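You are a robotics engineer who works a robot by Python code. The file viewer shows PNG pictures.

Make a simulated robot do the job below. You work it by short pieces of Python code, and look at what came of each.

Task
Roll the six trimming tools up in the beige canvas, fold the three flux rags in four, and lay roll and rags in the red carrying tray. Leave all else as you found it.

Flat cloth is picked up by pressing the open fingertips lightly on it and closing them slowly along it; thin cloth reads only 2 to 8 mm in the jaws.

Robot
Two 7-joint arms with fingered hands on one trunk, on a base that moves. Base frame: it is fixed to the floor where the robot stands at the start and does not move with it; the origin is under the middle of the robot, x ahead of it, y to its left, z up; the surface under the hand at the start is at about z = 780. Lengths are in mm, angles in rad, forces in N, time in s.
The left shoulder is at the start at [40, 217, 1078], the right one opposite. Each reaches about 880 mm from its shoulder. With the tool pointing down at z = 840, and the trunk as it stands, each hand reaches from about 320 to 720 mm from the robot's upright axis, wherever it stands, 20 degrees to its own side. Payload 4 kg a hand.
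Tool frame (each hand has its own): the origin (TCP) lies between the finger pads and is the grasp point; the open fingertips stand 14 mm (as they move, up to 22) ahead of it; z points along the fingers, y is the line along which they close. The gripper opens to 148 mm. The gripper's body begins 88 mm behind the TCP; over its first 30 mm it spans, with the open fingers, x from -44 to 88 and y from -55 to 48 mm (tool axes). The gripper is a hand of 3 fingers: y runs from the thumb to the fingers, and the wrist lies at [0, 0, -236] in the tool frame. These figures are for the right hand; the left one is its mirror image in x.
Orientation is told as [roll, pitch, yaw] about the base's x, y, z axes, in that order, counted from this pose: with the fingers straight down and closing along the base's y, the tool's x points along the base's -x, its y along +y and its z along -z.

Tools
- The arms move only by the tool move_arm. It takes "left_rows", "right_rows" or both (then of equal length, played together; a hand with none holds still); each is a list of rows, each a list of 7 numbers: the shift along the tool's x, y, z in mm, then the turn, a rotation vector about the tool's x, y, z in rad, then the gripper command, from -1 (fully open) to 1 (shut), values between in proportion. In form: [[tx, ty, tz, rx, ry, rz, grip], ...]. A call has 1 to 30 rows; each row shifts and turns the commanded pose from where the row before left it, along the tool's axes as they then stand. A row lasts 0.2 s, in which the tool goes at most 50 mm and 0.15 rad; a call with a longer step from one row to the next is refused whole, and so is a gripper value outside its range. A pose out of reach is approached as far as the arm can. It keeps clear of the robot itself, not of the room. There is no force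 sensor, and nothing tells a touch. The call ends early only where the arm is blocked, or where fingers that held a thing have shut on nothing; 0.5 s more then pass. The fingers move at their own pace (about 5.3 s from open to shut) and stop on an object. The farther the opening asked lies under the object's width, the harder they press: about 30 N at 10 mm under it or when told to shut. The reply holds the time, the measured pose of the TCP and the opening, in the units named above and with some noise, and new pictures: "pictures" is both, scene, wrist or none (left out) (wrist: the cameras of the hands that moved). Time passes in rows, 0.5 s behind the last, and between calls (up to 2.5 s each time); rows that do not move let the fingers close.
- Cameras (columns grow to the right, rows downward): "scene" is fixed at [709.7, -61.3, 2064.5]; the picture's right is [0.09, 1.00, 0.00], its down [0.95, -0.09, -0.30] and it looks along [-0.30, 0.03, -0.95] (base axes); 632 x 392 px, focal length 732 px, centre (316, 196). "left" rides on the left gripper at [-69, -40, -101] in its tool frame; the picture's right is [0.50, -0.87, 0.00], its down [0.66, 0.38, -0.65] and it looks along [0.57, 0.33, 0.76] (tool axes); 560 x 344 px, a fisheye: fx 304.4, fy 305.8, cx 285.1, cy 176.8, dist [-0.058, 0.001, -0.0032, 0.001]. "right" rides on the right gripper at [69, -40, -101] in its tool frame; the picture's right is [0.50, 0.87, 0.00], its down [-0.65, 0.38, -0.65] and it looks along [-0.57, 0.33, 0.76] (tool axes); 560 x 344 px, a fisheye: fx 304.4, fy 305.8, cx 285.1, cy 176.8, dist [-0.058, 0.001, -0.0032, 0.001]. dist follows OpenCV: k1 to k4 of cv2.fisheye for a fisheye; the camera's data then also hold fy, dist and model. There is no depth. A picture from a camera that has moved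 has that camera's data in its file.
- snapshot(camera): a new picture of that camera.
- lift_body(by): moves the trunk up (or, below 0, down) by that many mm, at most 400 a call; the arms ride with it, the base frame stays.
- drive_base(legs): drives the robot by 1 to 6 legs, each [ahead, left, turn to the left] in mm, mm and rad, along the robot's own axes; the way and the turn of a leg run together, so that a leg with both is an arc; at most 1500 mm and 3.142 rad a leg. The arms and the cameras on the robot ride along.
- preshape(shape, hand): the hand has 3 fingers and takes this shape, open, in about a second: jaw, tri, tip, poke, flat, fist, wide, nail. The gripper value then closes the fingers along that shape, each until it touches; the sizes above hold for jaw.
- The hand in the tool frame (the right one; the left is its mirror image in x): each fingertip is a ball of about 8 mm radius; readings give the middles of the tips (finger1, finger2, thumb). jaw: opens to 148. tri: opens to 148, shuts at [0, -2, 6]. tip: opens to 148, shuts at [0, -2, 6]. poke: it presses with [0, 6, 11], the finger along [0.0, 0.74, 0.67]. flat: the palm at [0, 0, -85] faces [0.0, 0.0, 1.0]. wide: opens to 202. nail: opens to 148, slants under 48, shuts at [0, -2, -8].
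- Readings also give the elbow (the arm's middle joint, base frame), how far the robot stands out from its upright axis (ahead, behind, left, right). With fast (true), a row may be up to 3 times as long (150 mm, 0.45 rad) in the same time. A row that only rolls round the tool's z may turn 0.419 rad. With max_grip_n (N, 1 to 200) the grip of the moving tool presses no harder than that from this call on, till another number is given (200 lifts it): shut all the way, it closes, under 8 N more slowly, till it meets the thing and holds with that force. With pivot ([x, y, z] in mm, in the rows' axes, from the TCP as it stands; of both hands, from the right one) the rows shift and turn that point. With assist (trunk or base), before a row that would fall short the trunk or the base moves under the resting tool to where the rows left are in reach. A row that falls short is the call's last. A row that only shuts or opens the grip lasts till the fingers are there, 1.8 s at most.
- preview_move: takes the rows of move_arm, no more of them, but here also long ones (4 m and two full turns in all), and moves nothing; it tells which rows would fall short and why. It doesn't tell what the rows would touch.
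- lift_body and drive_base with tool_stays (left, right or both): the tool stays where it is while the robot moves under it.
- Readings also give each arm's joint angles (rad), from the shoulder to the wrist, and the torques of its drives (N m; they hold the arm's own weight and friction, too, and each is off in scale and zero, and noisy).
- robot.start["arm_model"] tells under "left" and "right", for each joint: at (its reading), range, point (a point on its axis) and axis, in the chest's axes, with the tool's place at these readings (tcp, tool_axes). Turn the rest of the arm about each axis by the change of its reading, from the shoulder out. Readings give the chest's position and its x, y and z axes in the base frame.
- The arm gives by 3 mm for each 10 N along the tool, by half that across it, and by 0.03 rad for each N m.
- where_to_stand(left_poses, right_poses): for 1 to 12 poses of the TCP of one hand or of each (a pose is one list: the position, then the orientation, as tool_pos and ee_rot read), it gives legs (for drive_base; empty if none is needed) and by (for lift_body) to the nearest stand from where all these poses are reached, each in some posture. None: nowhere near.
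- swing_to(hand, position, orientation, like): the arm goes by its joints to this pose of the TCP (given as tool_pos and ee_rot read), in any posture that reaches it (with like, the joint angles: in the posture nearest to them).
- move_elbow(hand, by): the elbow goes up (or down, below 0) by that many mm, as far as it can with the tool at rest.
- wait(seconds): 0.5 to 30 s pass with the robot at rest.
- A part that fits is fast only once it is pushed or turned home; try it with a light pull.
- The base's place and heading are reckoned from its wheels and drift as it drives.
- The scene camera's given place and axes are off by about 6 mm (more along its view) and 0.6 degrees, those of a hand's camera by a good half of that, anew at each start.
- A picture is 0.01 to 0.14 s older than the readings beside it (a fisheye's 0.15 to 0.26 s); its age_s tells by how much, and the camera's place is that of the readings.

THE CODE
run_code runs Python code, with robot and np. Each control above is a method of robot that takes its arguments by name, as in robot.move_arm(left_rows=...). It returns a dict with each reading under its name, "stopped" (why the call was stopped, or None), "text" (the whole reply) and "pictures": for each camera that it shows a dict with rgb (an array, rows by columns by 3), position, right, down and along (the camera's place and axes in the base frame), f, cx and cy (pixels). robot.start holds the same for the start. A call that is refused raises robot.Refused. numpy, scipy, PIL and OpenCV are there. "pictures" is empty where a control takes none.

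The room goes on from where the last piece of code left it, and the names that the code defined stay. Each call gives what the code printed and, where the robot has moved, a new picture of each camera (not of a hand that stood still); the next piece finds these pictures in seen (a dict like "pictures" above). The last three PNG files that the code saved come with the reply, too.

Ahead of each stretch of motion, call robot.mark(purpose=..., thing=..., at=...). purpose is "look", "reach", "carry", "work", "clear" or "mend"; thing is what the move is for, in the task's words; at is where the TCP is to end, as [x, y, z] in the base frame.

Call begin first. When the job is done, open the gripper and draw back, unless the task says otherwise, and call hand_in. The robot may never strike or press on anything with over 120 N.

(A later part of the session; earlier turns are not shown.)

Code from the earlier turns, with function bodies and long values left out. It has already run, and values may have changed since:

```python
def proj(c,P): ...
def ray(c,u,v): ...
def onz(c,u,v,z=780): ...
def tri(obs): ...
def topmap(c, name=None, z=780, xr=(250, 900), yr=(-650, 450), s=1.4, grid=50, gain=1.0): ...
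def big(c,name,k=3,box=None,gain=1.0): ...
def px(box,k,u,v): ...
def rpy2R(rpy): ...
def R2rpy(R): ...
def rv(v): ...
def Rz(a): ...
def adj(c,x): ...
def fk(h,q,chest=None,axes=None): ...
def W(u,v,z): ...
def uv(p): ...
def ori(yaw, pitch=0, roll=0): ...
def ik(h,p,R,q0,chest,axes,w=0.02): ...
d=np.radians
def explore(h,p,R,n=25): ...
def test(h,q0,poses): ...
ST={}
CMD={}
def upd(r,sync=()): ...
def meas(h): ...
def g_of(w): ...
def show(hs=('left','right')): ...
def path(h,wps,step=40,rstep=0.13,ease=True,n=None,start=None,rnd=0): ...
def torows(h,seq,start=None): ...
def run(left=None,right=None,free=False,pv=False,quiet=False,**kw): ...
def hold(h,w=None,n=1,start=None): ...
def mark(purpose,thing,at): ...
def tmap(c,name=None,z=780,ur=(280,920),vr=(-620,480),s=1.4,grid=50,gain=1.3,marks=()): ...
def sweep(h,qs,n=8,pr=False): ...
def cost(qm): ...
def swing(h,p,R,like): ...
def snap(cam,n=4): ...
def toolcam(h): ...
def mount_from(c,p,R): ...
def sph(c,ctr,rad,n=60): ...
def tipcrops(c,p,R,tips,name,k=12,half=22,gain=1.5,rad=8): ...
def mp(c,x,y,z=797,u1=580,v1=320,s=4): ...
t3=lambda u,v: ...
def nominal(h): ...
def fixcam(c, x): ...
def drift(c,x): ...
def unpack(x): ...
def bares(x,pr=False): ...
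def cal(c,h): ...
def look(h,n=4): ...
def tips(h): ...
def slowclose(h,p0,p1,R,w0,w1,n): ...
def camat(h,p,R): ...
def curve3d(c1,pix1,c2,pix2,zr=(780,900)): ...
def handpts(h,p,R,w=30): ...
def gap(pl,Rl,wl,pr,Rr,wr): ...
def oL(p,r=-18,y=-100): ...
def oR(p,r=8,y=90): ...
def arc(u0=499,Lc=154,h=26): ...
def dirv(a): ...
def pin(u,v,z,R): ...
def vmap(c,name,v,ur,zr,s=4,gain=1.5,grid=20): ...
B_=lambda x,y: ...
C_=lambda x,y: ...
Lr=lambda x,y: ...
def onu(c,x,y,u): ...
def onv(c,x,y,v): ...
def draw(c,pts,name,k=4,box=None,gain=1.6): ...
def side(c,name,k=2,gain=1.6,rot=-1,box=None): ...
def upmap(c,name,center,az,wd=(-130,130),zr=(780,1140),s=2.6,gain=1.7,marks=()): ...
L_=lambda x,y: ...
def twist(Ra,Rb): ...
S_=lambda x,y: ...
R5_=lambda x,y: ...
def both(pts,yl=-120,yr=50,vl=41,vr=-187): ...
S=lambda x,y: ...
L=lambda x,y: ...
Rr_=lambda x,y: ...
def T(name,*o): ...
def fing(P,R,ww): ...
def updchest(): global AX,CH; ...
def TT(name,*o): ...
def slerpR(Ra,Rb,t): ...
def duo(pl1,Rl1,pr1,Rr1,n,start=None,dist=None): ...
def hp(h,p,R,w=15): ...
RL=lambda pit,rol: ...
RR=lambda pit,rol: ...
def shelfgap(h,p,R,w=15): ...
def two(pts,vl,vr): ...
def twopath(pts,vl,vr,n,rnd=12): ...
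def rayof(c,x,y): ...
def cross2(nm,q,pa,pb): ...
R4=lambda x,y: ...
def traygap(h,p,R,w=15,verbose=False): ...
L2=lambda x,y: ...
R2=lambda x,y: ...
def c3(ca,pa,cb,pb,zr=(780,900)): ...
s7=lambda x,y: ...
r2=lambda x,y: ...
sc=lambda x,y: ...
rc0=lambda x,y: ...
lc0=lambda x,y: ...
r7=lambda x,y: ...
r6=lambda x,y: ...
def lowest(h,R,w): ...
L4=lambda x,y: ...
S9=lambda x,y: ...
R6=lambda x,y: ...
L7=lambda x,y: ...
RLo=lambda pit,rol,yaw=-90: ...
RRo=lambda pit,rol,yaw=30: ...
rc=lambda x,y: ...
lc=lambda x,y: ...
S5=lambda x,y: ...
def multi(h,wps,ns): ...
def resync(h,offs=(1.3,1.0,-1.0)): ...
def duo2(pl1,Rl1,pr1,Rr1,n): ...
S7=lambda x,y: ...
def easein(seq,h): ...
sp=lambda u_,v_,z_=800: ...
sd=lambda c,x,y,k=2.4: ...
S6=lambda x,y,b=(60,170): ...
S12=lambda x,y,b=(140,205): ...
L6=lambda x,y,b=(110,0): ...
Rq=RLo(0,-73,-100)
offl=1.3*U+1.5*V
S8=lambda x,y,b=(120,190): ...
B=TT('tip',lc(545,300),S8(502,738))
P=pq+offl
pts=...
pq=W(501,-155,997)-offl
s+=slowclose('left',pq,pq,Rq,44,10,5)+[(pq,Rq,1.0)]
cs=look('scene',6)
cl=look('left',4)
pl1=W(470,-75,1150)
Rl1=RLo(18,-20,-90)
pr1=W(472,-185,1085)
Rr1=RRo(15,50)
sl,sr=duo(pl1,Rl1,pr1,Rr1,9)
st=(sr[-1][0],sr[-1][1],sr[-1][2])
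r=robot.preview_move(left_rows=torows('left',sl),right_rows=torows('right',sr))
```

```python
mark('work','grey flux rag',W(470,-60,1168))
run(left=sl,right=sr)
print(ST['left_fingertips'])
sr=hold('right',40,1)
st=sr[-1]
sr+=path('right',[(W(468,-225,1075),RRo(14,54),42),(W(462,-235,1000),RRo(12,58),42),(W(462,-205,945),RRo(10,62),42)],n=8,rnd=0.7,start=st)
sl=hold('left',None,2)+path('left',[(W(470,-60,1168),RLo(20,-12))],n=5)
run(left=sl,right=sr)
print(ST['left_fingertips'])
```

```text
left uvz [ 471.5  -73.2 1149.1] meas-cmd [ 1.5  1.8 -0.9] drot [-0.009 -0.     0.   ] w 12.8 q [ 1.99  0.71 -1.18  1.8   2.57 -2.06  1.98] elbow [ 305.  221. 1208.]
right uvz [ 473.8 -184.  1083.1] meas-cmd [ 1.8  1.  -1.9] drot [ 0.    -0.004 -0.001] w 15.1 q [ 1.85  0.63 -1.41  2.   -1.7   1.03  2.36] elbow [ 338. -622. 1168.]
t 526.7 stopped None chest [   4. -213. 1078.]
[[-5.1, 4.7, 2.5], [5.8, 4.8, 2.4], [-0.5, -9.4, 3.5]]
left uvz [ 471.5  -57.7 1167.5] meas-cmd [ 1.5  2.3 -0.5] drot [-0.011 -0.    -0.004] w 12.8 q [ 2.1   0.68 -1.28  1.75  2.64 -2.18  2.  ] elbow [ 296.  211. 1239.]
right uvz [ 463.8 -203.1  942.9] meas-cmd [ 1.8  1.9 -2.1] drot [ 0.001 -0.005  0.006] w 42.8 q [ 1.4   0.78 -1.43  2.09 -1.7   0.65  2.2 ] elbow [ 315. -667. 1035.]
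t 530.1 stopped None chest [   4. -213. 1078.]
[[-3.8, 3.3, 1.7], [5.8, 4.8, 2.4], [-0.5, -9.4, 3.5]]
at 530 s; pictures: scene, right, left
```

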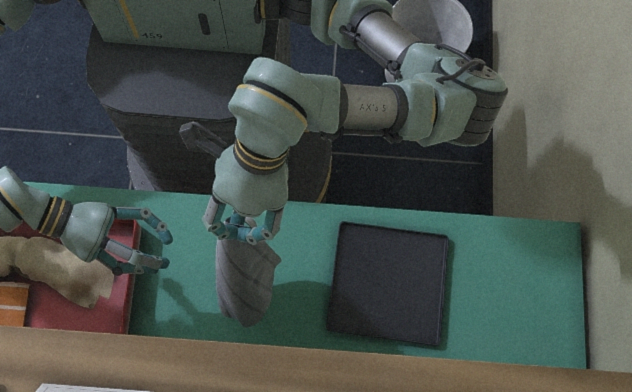

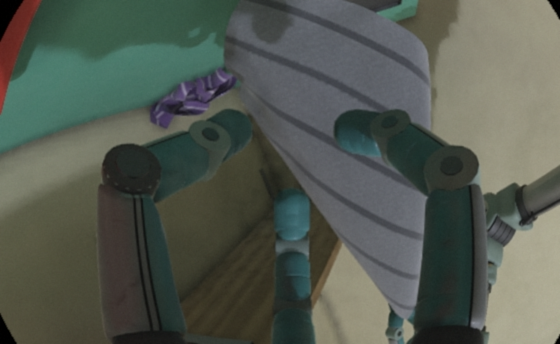

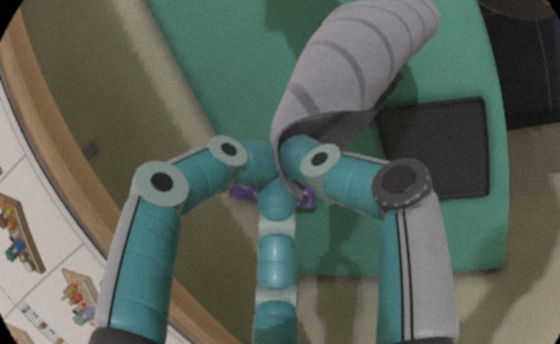

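```python
cs=look('scene',6); cl=look('left',4); cr=look('right',4)
big(cr,'r.png',2,gain=1.8); big(cl,'l.png',2,gain=1.6); big(cs,'s.png',6,box=(130,170,330,340),gain=1.6)
```

```text
at 533 s; pictures: r.png, l.png, s.png
```

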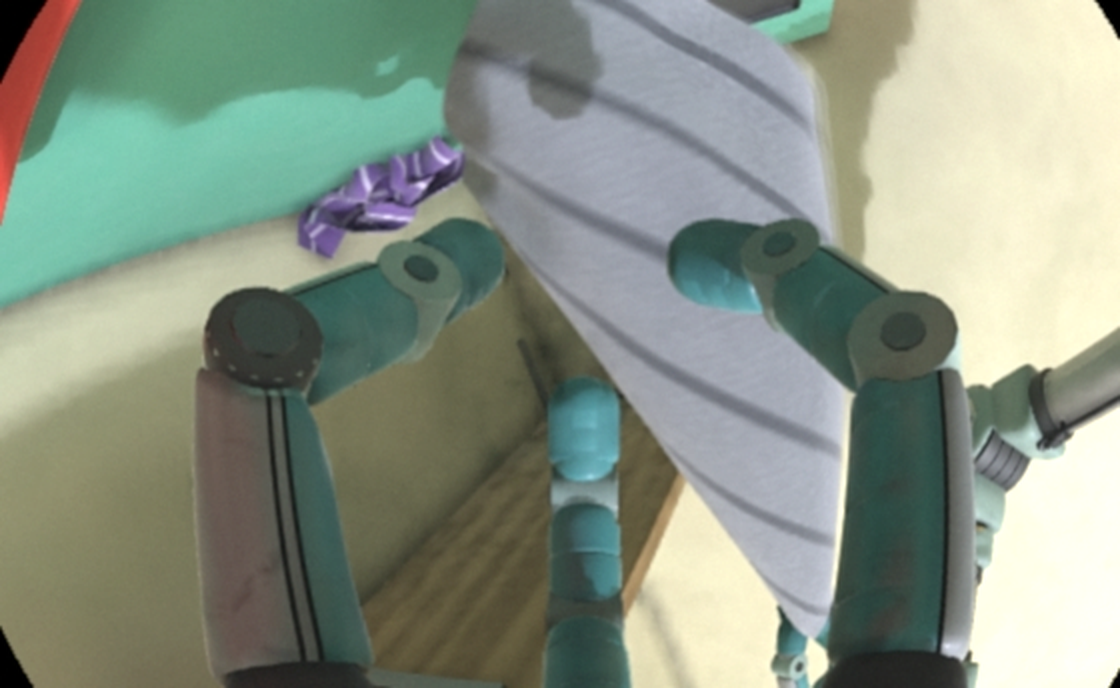

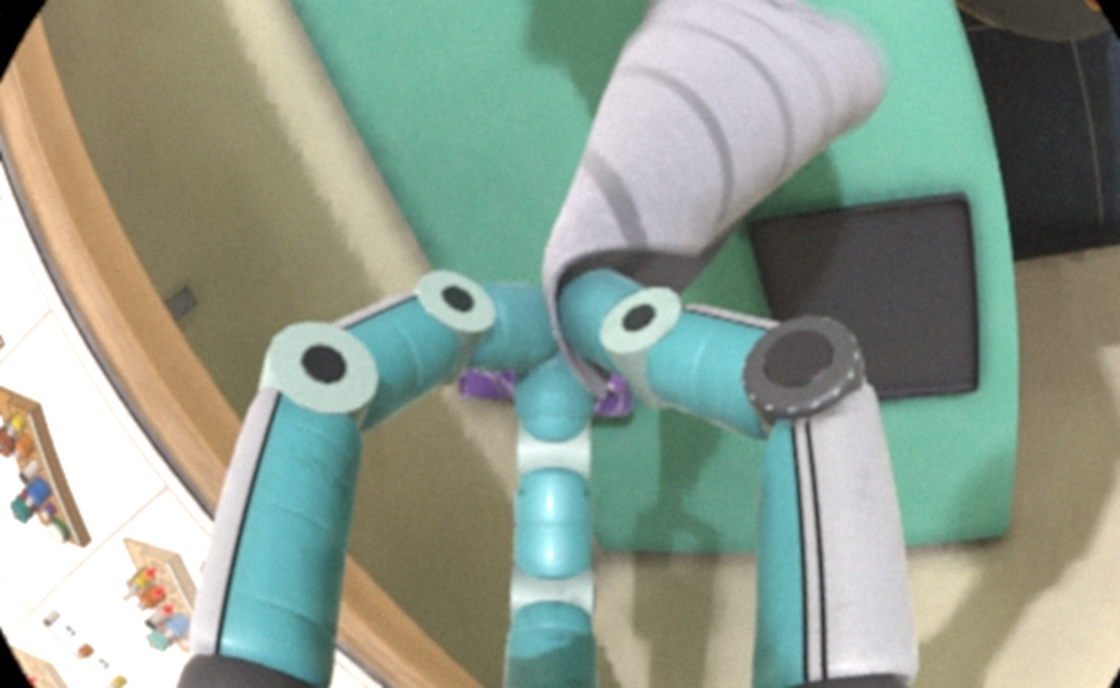

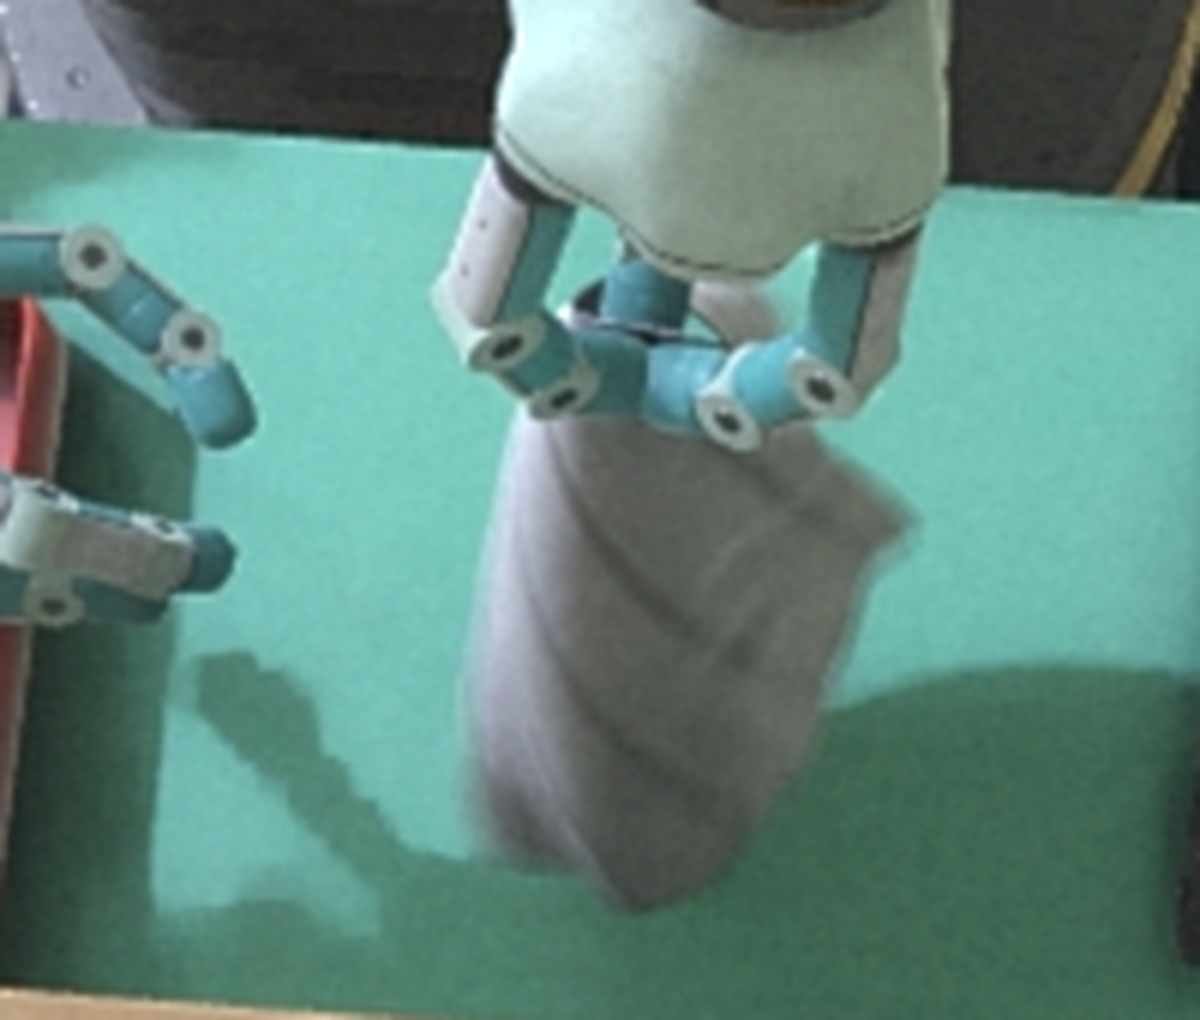

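```python
for j in robot.start['arm_model']['left']['joints'] if isinstance(robot.start['arm_model']['left'],dict) and 'joints' in robot.start['arm_model']['left'] else robot.start['arm_model']['left']: print(j)
cs=look('scene',6); cl=look('left',4); cr=look('right',4)
big(cl,'l.png',4,box=(230,0,500,230),gain=1.6); big(cs,'s.png',9,box=(190,200,300,335),gain=1.7)
```

```text
at
range
point
axis
slides
tcp
tool_axes
at 535 s; pictures: l.png, s.png
```

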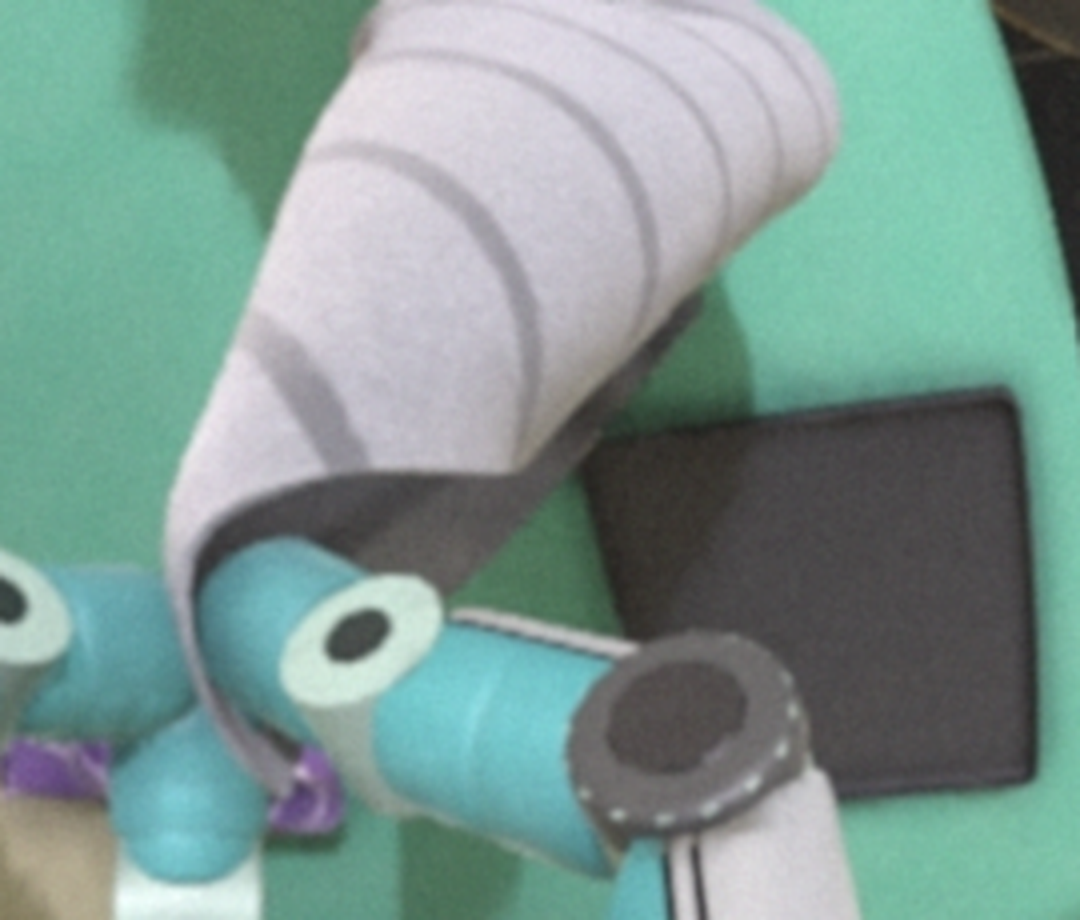

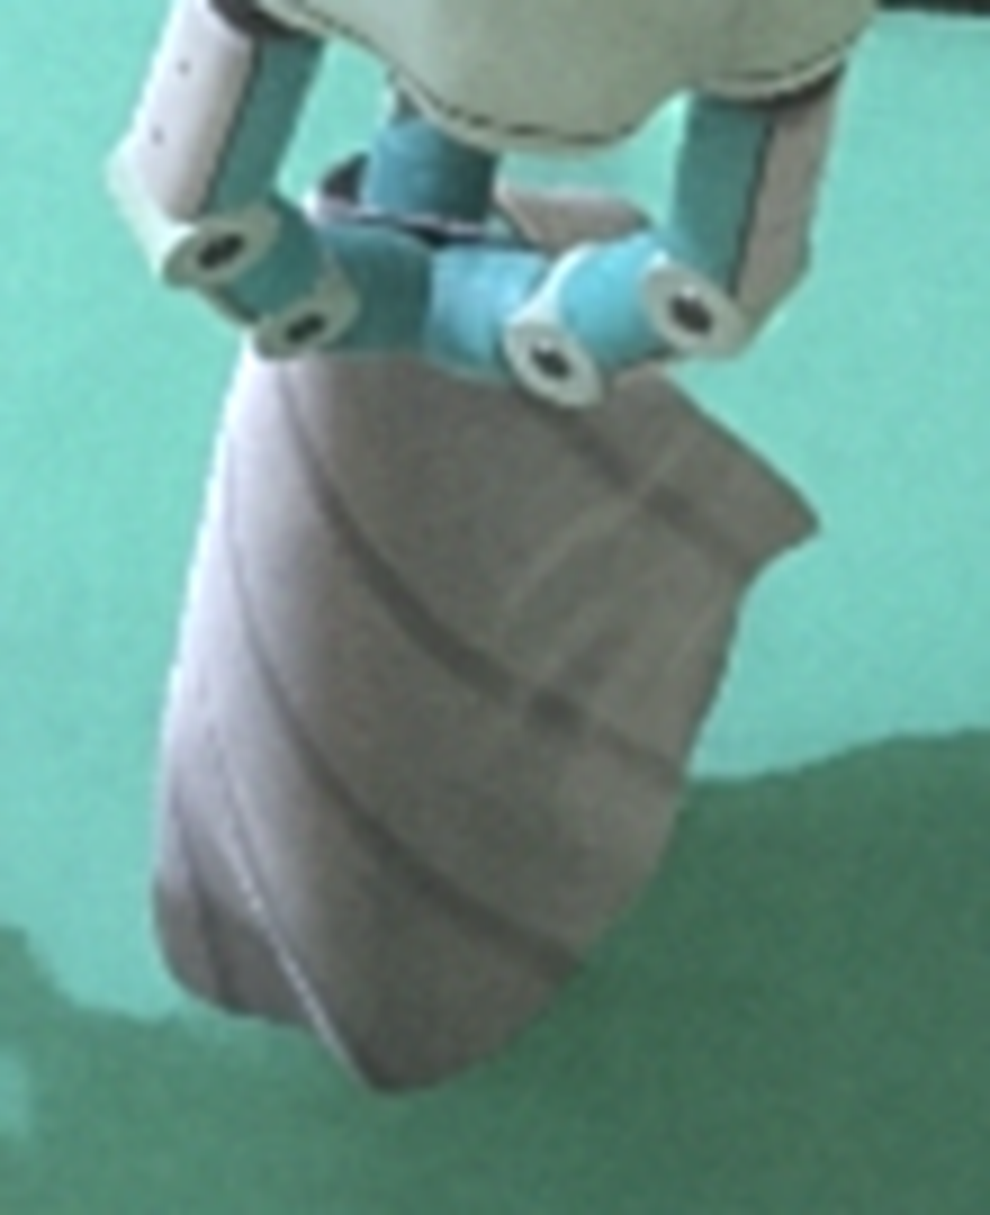

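```python
print(robot.start['arm_model']['left']['range'])
for p in (W(470,-60,1168),W(470,20,1160),W(450,60,1160)):
  for yaw,pit,rol in [(-90,10,15),(-90,20,30),(-60,10,20),(-45,20,20),(-90,0,0),(-60,0,10),(-90,35,35)]:
    test('left',ST['left_joint angles'],[(f'{uv(p).round(0)[1]} {yaw} {pit} {rol}',p,RLo(pit,rol,yaw))])
```

```text
[[-1.15192, 2.96706], [-0.40143, 2.56563], [-2.56563, 2.56563], [0.03491, 2.51327], [-2.86234, 2.86234], [-2.86234, 2.86234], [-3.00197, 3.00197]]
-60.0 -90 10 15        [ 2.51  0.34 -2.    1.52  2.85 -2.12  1.67] err 2.3 0.025 elbow [ 257.  103. 1355.] wrist [ 424. -119. 1389.]
-60.0 -90 20 30        [ 2.4   0.3  -1.8   1.65  2.82 -2.5   2.05] err 0.0 0.0 elbow [ 285.   87. 1337.] wrist [ 389. -171. 1360.]
-60.0 -60 10 20        [ 2.54  0.28 -2.07  1.52  2.85 -2.12  2.17] err 2.8 0.031 elbow [ 252.   83. 1365.] wrist [ 423. -138. 1383.]
-60.0 -45 20 20        [ 2.45  0.38 -1.83  1.66  2.72 -2.24  2.66] err 0.0 0.0 elbow [ 269.  114. 1341.] wrist [ 389. -136. 1376.]
-60.0 -90 0 0          [ 2.35  0.51 -1.77  1.52  2.85 -2.12  1.72] err 12.8 0.142 elbow [ 281.  159. 1307.] wrist [ 440.  -55. 1389.]
-60.0 -60 0 10         [ 2.44  0.41 -1.93  1.52  2.85 -2.12  2.21] err 14.6 0.162 elbow [ 270.  125. 1336.] wrist [ 436.  -94. 1384.]
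-60.0 -90 35 35        [ 2.39  0.35 -1.73  1.91  2.59 -2.47  2.13] err 0.0 0.0 elbow [ 283.  104. 1332.] wrist [ 335. -171. 1326.]
20.0 -90 10 15         [ 2.43  0.55 -1.89  1.58  2.85 -2.34  1.76] err 0.0 0.0 elbow [ 259.  172. 1319.] wrist [ 429.  -40. 1384.]
20.0 -90 20 30         [ 2.39  0.51 -1.8   1.78  2.76 -2.54  2.01] err 0.0 0.0 elbow [ 271.  160. 1315.] wrist [ 389.  -91. 1352.]
20.0 -60 10 20         [ 2.45  0.5  -1.94  1.59  2.85 -2.36  2.29] err 0.0 0.0 elbow [ 260.  157. 1328.] wrist [ 429.  -59. 1378.]
20.0 -45 20 20         [ 2.43  0.58 -1.82  1.77  2.67 -2.3   2.61] err 0.0 0.0 elbow [ 254.  183. 1316.] wrist [ 389.  -56. 1368.]
20.0 -90 0 0           [ 2.44  0.64 -1.95  1.55  2.85 -2.1   1.54] err 11.8 0.13 elbow [ 247.  204. 1306.] wrist [ 442.   19. 1382.]
20.0 -60 0 10          [ 2.52  0.53 -2.1   1.55  2.85 -2.1   2.03] err 11.2 0.123 elbow [ 242.  168. 1337.] wrist [ 444.  -20. 1379.]
20.0 -90 35 35         [ 2.36  0.58 -1.71  2.04  2.54 -2.53  2.08] err 0.0 0.0 elbow [ 269.  181. 1303.] wrist [ 335.  -91. 1318.]
60.0 -90 10 15         [ 2.5   0.65 -1.95  1.67  2.85 -2.32  1.71] err 0.0 0.0 elbow [ 232.  205. 1317.] wrist [ 409.   -0. 1384.]
60.0 -90 20 30         [ 2.43  0.63 -1.81  1.88  2.78 -2.56  2.  ] err 0.0 0.0 elbow [ 248.  198. 1310.] wrist [ 369.  -51. 1352.]
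60.0 -60 10 20         [ 2.51  0.61 -1.98  1.68  2.85 -2.36  2.27] err 0.0 0.0 elbow [ 235.  193. 1325.] wrist [ 409.  -19. 1378.]
60.0 -45 20 20         [ 2.47  0.7  -1.84  1.85  2.69 -2.33  2.6 ] err 0.0 0.0 elbow [ 230.  219. 1307.] wrist [ 369.  -16. 1368.]
60.0 -90 0 0           [ 2.56  0.72 -2.09  1.62  2.85 -2.05  1.44] err 13.0 0.137 elbow [ 212.  228. 1312.] wrist [ 421.   56. 1381.]
60.0 -60 0 10          [ 2.63  0.59 -2.24  1.62  2.85 -2.04  1.93] err 11.0 0.116 elbow [ 209.  191. 1344.] wrist [ 426.   17. 1379.]
60.0 -90 35 35         [ 2.39  0.7  -1.71  2.13  2.57 -2.56  2.07] err 0.0 0.0 elbow [ 245.  219. 1293.] wrist [ 315.  -51. 1318.]
at 535 s; pictures: none, as the robot has not moved
```

```python
def RF(rol,spin=0,turn=0,yaw=-270):
    R=ori(d(yaw),0,d(rol)); R=rv(R[:,2]*d(spin))@R; return Rz(d(turn))@R
def campos(p,R): return uv(p+R@np.array([-69,-40,-101])).round(0)
ps=[('y-150',W(470,-60,1168),RLo(20,-12,-150)),('y-210',W(470,-60,1168),RLo(20,-12,-210)),('y-260',W(470,-60,1168),RLo(20,-12,-260)),('y-300',W(470,-60,1168),RLo(20,-12,-300)),
 ('mid',W(480,0,1140),RF(-45)),('spread',W(500,40,1120),RF(-80)),('touch',W(552,40,1050),RF(-80)),('back',W(470,40,960),RF(-80,-20)),('turn',W(398,40,892),RF(-78)),('ret',W(450,40,888),RF(-74,25)),('ret2',W(508,40,853),RF(-70,55)),('end',W(541,40,825),RF(-68,75))]
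test('left',ST['left_joint angles'],ps)
for n,p,R in ps: print(n,campos(p,R),round(uv(p)[2]+lowest('left',R,14)),uv(R[:,1]).round(2))
```

```text
y-150                  [ 1.93  0.6  -1.01  1.73  2.76 -2.53  1.24] err 0.0 0.0 elbow [ 330.  190. 1204.] wrist [ 389.  -14. 1385.]
y-210                  [ 1.88  0.57 -0.93  1.73  2.85 -2.68  0.33] err 0.0 0.0 elbow [ 339.  182. 1192.] wrist [ 389.  -14. 1385.]
y-260                  [ 1.88  0.57 -0.93  1.73  2.85 -2.68 -0.55] err 0.0 0.0 elbow [ 339.  182. 1192.] wrist [ 389.  -14. 1385.]
y-300                  [ 1.88  0.57 -0.93  1.73  2.85 -2.68 -1.24] err 0.0 0.0 elbow [ 339.  183. 1192.] wrist [ 389.  -14. 1385.]
mid                    [ 1.63  0.86 -0.85  1.52  2.85 -2.11 -1.46] err 4.1 0.046 elbow [ 295.  267. 1111.] wrist [ 470.  164. 1303.]
spread                 [ 1.04  0.67 -0.03  1.43  2.85 -2.17 -1.49] err 3.6 0.042 elbow [302. 231. 957.] wrist [ 491.  268. 1160.]
touch                  [ 1.04  0.57 -0.04  1.14  2.85 -2.37 -1.64] err 0.5 0.007 elbow [320. 202. 948.] wrist [ 551.  272. 1091.]
back                   [ 0.62  0.66  0.06  1.51  2.85 -2.18 -1.44] err 0.0 0.0 elbow [231. 232. 862.] wrist [ 470.  272. 1001.]
turn                   [ 0.31  0.61  0.26  1.74  2.85 -2.26 -1.76] err 0.0 0.0 elbow [158. 222. 806.] wrist [398. 271. 941.]
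ret                    [ 0.5   0.53  0.23  1.57  2.84 -2.49 -2.05] err 0.0 0.0 elbow [215. 196. 818.] wrist [450. 267. 953.]
ret2                   [ 0.67  0.41  0.25  1.29  2.85 -2.84 -2.47] err 0.0 0.0 elbow [267. 160. 835.] wrist [508. 261. 934.]
end                    [ 0.76  0.38  0.25  1.07  2.68 -2.85 -2.99] err 0.0 0.0 elbow [292. 148. 853.] wrist [541. 259. 913.]
y-150 [ 361.  -46. 1234.] 1148 [ 0.47 -0.81  0.35]
y-210 [ 398.   25. 1233.] 1148 [-0.47 -0.88  0.01]
y-260 [ 461.   35. 1254.] 1148 [-0.93 -0.24 -0.29]
y-300 [ 500.    4. 1276.] 1150 [-0.81  0.43 -0.39]
mid [ 520.  120. 1163.] 1118 [-1. -0.  0.]
spread [ 540.  151. 1070.] 1051 [-1. -0.  0.]
touch [ 592.  151. 1000.] 981 [-1. -0.  0.]
back [484. 153. 900.] 881 [-0.94 -0.06  0.34]
turn [438. 153. 846.] 827 [-1. -0.  0.]
ret [515. 150. 872.] 843 [-0.91  0.12 -0.41]
ret2 [587. 137. 881.] 815 [-0.57  0.28 -0.77]
end [618. 126. 882.] 798 [-0.26  0.36 -0.9 ]
at 535 s; pictures: none, as the robot has not moved
```

```python
ps=[(f'{y} {p}',W(u_,-60,1168),RLo(p,r_,y)) for u_,y,p,r_ in [(475,-130,25,-10),(485,-180,32,-5),(495,-230,42,0),(505,-270,55,0),(510,-270,65,0)]]
test('left',ST['left_joint angles'],ps)
for n,p,R in ps: print(n,campos(p,R),shelfgap('left',p,R))
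s=path('left',[(p,R) for n,p,R in ps],rstep=0.135,rnd=0.5); print(len(s))
r=robot.preview_move(left_rows=torows('left',s)); print(r['text'][:200])
```

```text
-130 25                [ 1.99  0.62 -1.1   1.8   2.62 -2.39  1.49] err 0.0 0.0 elbow [ 320.  197. 1216.] wrist [ 375.  -23. 1378.]
-180 32                [ 1.88  0.55 -0.95  1.87  2.71 -2.74  0.91] err 0.0 0.0 elbow [ 342.  176. 1194.] wrist [ 360.  -43. 1367.]
-230 42                [ 1.86  0.53 -0.95  2.    2.63 -2.85  0.13] err 0.0 0.0 elbow [ 348.  171. 1186.] wrist [ 337.  -60. 1343.]
-270 55                [ 1.76  0.54 -0.91  2.17  2.39 -2.85 -0.56] err 0.0 0.0 elbow [ 354.  175. 1158.] wrist [ 312.  -60. 1303.]
-270 65                [ 1.69  0.55 -0.9   2.3   2.18 -2.85 -0.58] err 0.0 0.0 elbow [ 359.  177. 1133.] wrist [ 296.  -60. 1268.]
-130 25 [ 364.  -76. 1232.] 101
-180 32 [ 373.  -16. 1213.] 101
-230 42 [ 417.   19. 1234.] 93
-270 55 [ 445.    9. 1259.] 82
-270 65 [ 435.    9. 1247.] 79
27
every row is in reach
left fingertips at the last pose, as now bent (base frame): [[495.0, -135.0, 1164.0], [495.0, -145.0, 1163.0], [502.0, -140.0, 1175.0]]
at 535 s; pictures: scene
```

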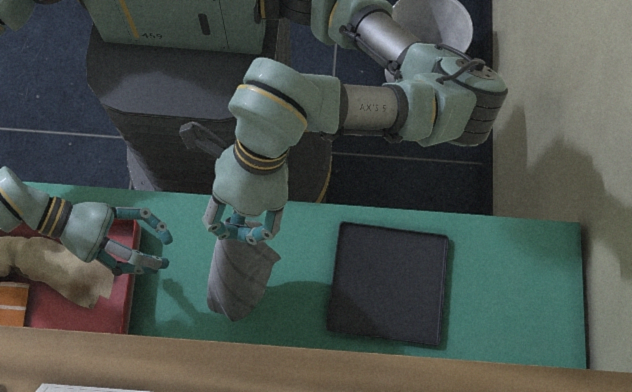

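```python
ps=[(W(u_,-60,1168),RLo(p,r_,y)) for u_,y,p,r_ in [(475,-130,24,-12),(483,-180,32,-10),(492,-230,44,-8),(500,-270,60,-8)]]
s=path('left',ps,rstep=0.142,rnd=0.5); print(len(s))
r=robot.preview_move(left_rows=torows('left',s)); print(r['text'][:40])
mark('work','grey flux rag',W(500,-60,1168))
run(left=s)
print(ST['left_fingertips'])
```

```text
25
every row is in reach
left fingertips at
left uvz [ 501.2  -57.7 1167.6] meas-cmd [ 1.2  2.3 -0.4] drot [-0.009 -0.    -0.002] w 11.2 q [ 1.8   0.66 -0.98  2.29  2.03 -2.43 -0.74] elbow [ 332.  208. 1164.]
t 540.8 stopped None chest [   4. -213. 1077.]
[[-1.8, 4.5, -0.2], [7.8, 1.2, 2.9], [0.3, -8.9, 4.3]]
at 541 s; pictures: scene, left
```

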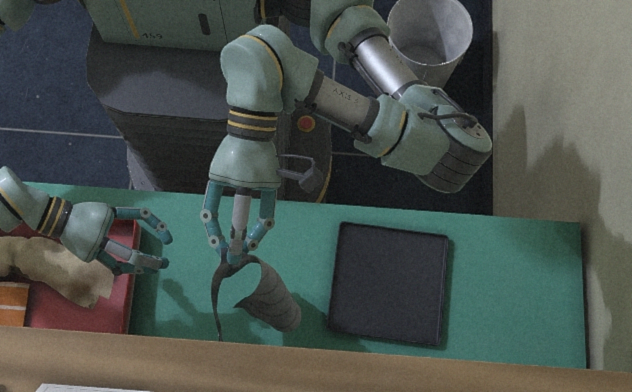

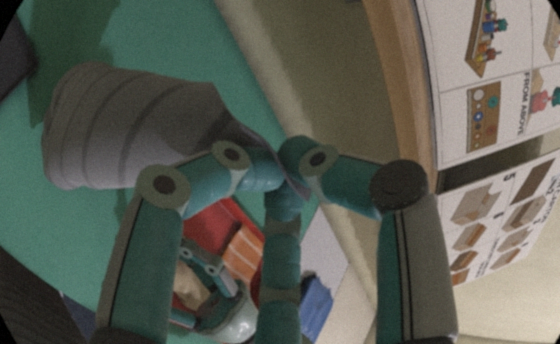

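```python
cs=look('scene',6); cl=look('left',4); cr=look('right',4)
big(cr,'r.png',2,gain=1.6); big(cl,'l.png',2,gain=1.5); big(cs,'s.png',6,box=(130,180,330,350),gain=1.6)
```

```text
at 544 s; pictures: r.png, l.png, s.png
```

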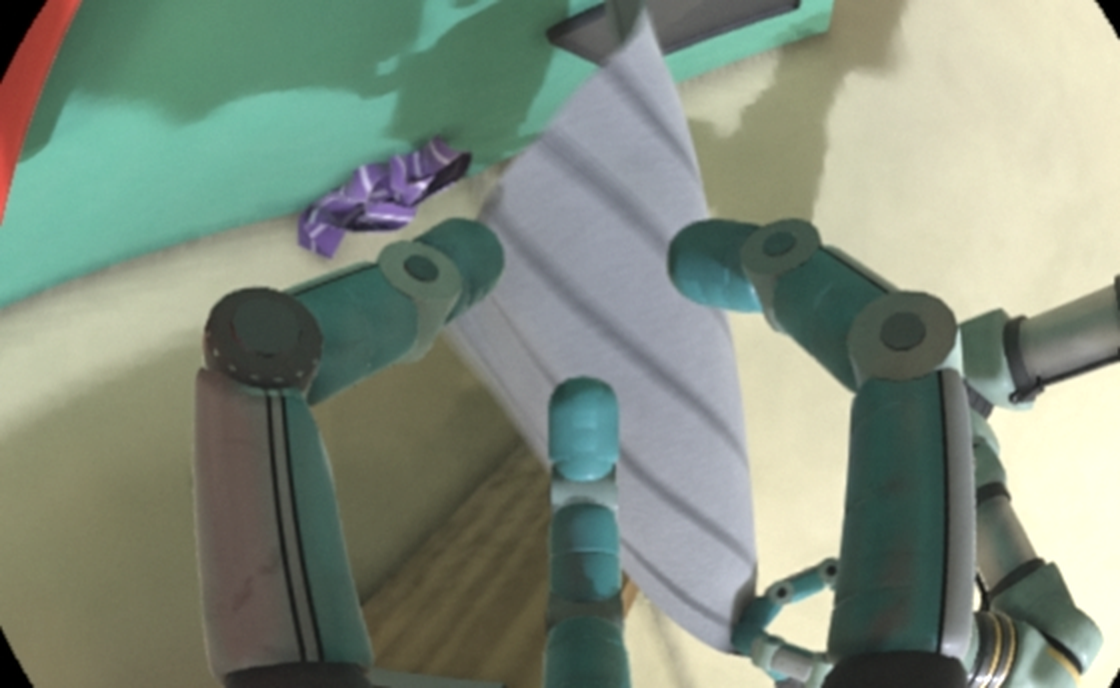

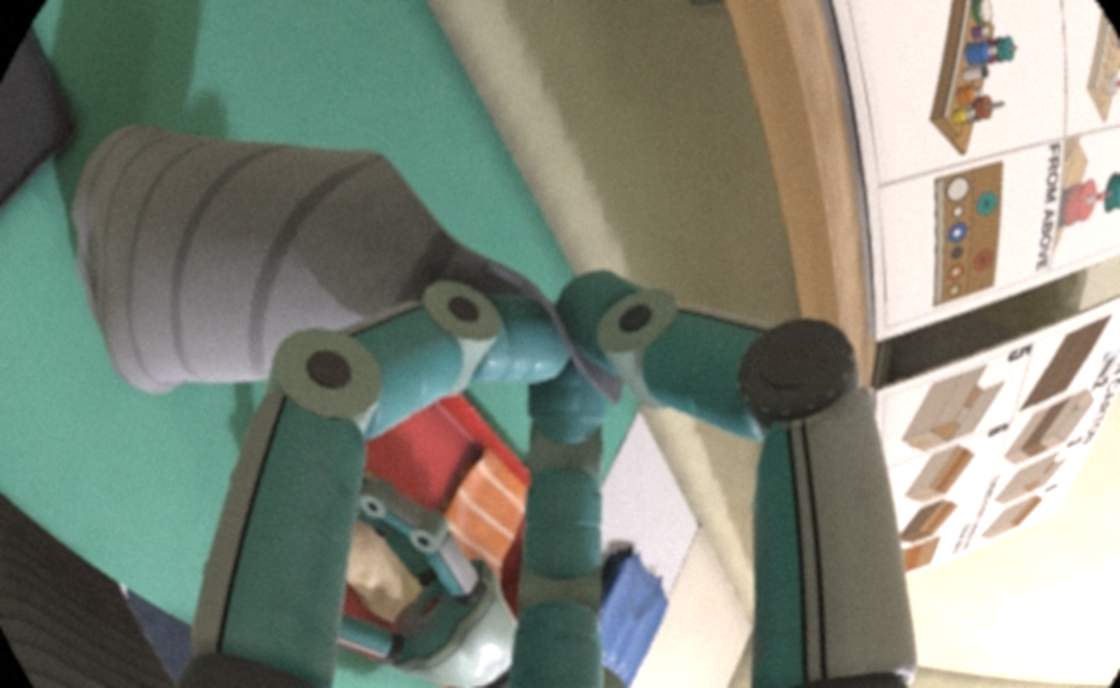

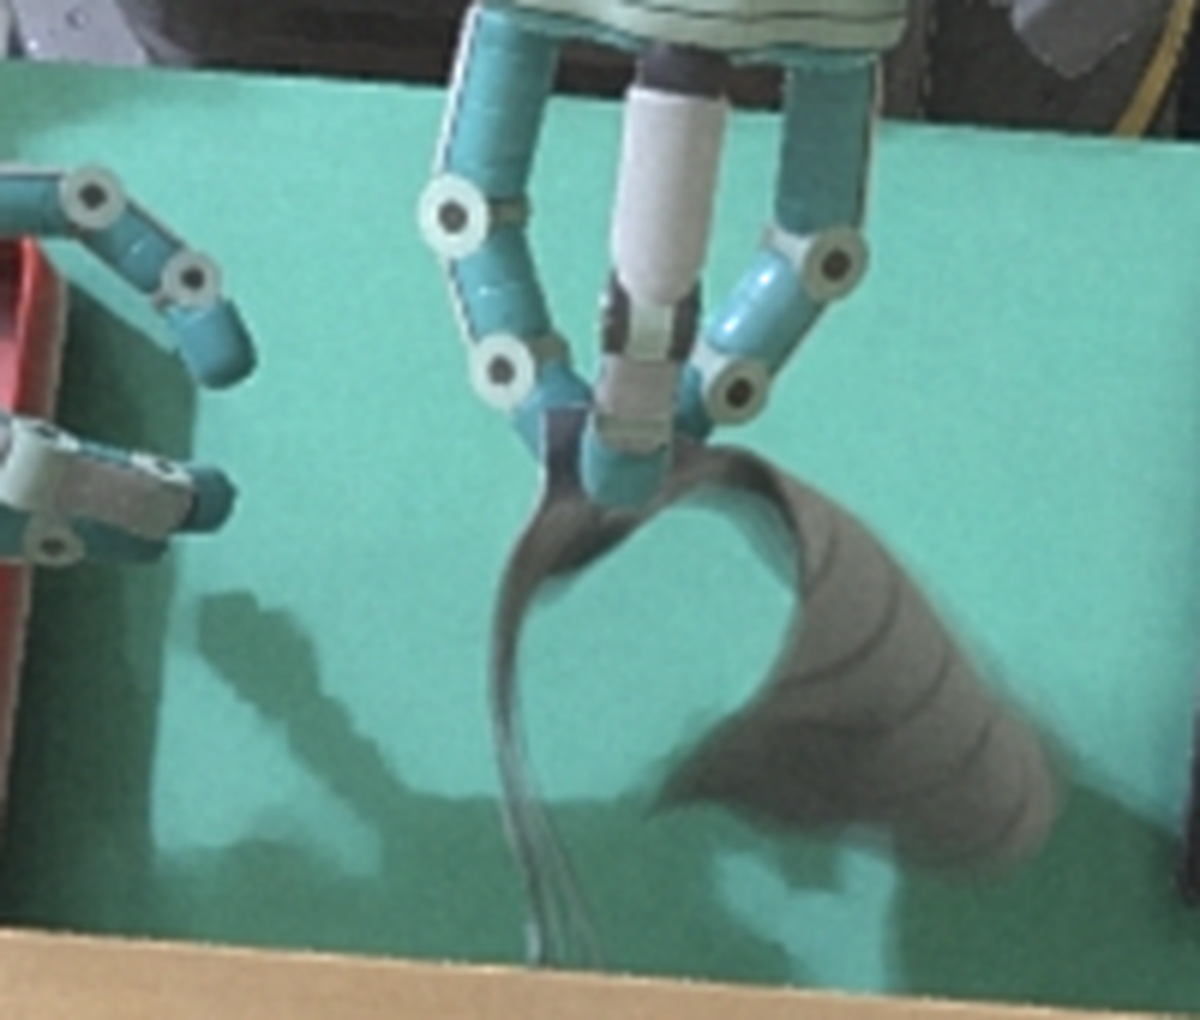

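```python
Rn=Rz(d(-68))@CMD['left'][1]; pn=W(490,-50,1168)
test('left',ST['left_joint angles'],[('n',pn,Rn)])
sl=path('left',[(pn,Rn)],n=11)
sr=path('right',[(W(490,-225,955),RR(5,66),42)],n=11)
test('right',ST['right_joint angles'],[('n',W(490,-225,955),RR(5,66))])
r=robot.preview_move(left_rows=torows('left',sl),right_rows=torows('right',sr)); print(r['text'][:40])
print([shelfgap('left',a[0],a[1]) for a in sl])
mark('reach','grey flux rag',W(495,-140,940))
run(left=sl,right=sr)
print(ST['left_fingertips'])
```

```text
n                      [ 1.29  0.4   0.01  1.75  2.73 -2.66 -1.97] err 0.0 0.0 elbow [ 370.  150. 1012.] wrist [ 429.  145. 1285.]
n                      [ 1.24  0.77 -1.19  1.88 -1.4   0.88  0.67] err 0.0 0.0 elbow [ 307. -661.  998.] wrist [ 469. -439. 1051.]
every row is in reach
left fingertips at
[89, 90, 91, 92, 94, 95, 97, 88, 77, 68, 63]
left uvz [ 491.4  -48.  1167.3] meas-cmd [ 1.4  2.  -0.7] drot [-0.004  0.001 -0.001] w 11.3 q [ 1.3   0.59 -0.18  1.76  2.56 -2.23 -2.3 ] elbow [ 344.  201. 1024.]
right uvz [ 492.2 -223.7  953.1] meas-cmd [ 2.2  1.3 -1.9] drot [ 0.002 -0.001  0.006] w 42.8 q [ 1.29  0.78 -1.26  1.89 -1.35  0.82  0.67] elbow [ 311. -665. 1008.]
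t 546.8 stopped None chest [   4. -213. 1076.]
[[-1.8, 4.5, -0.2], [7.4, 1.2, 3.0], [0.3, -8.9, 4.3]]
at 547 s; pictures: scene, right, left
```

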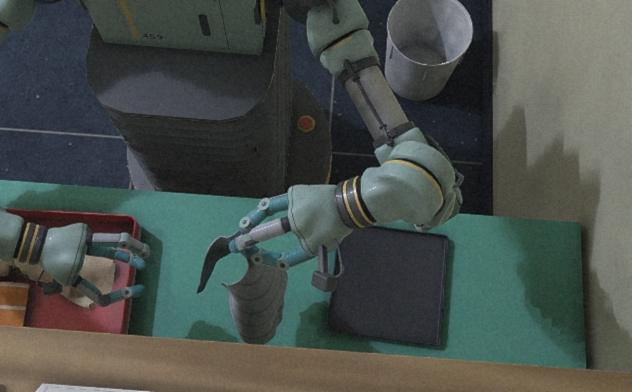

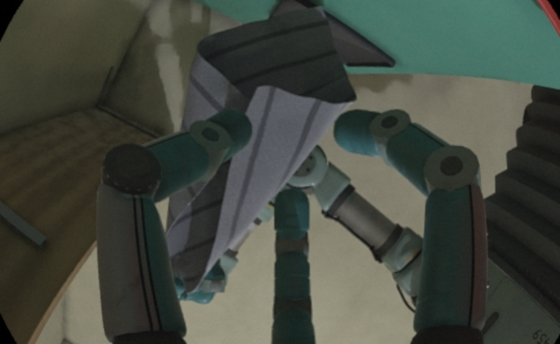

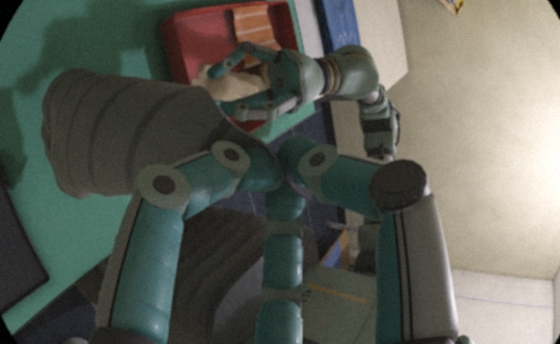

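```python
cs=look('scene',6); cl=look('left',4); cr=look('right',4)
big(cr,'r.png',2,gain=1.6); big(cl,'l.png',2,gain=1.5); big(cs,'s.png',6,box=(130,180,330,350),gain=1.6)
```

```text
at 550 s; pictures: r.png, l.png, s.png
```

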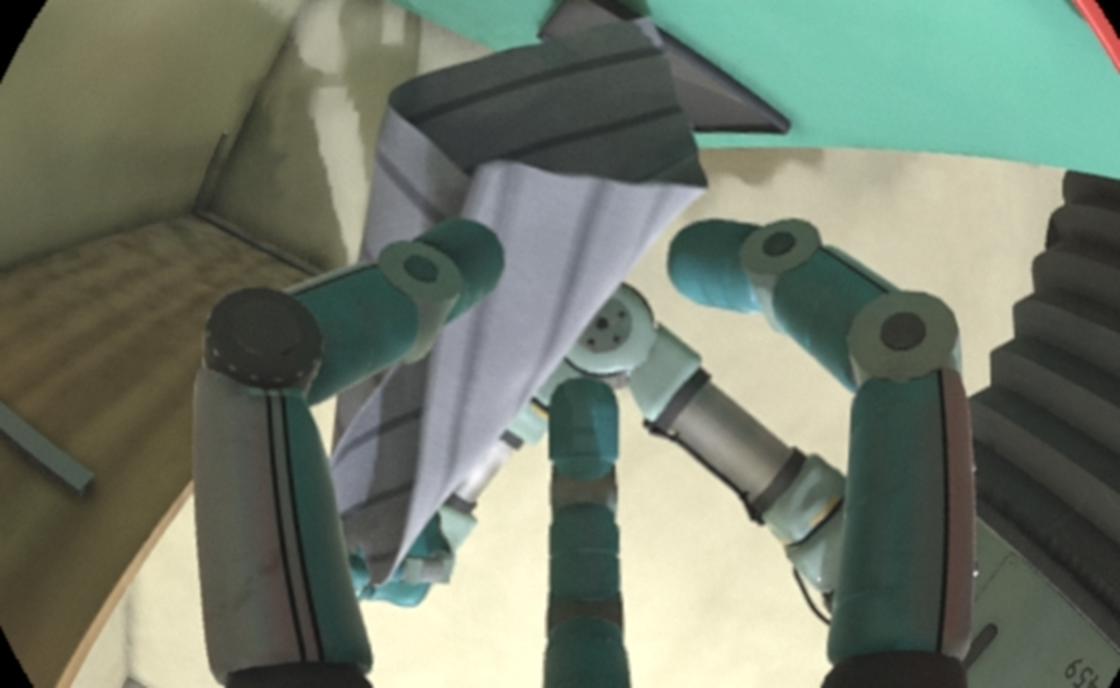

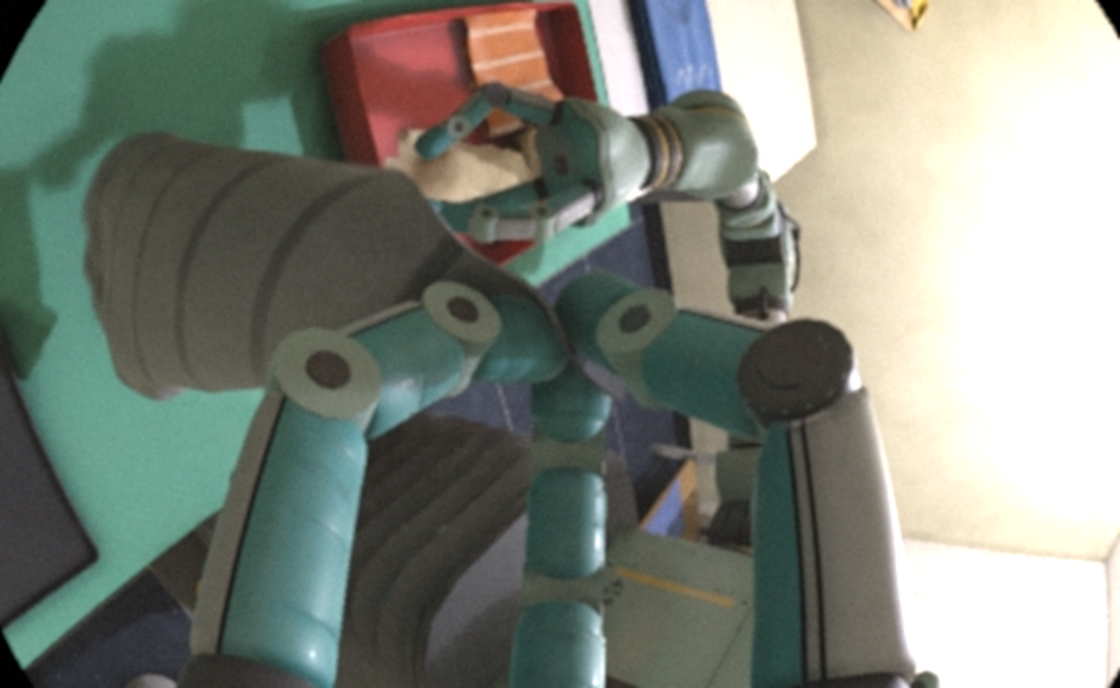

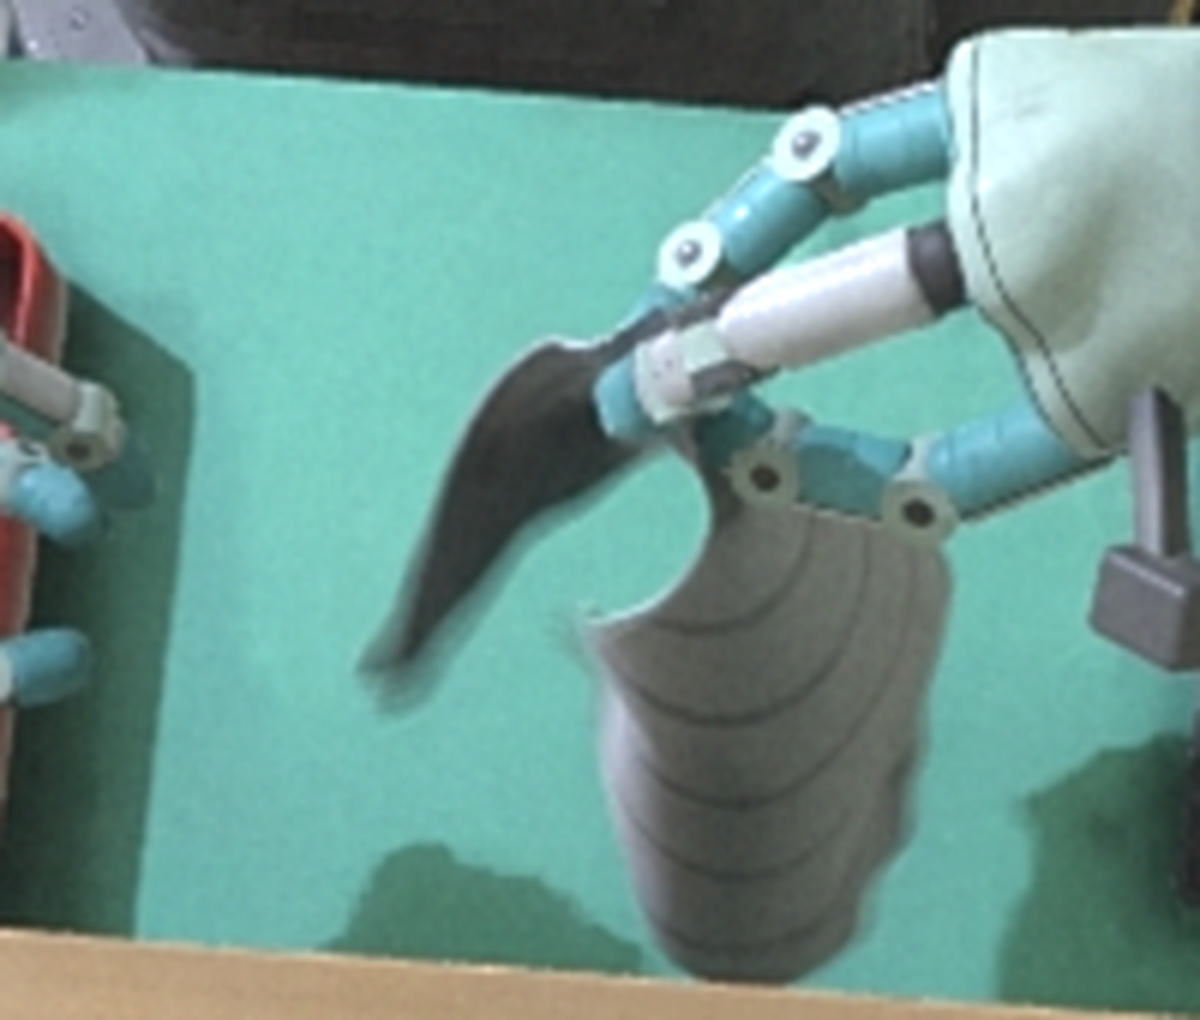

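```python
cs=look('scene',8); cr=look('right',6)
big(cr,'r.png',5,box=(170,20,390,200),gain=1.5); big(cs,'s.png',11,box=(180,225,270,315),gain=1.9)
```

```text
at 551 s; pictures: r.png, s.png
```

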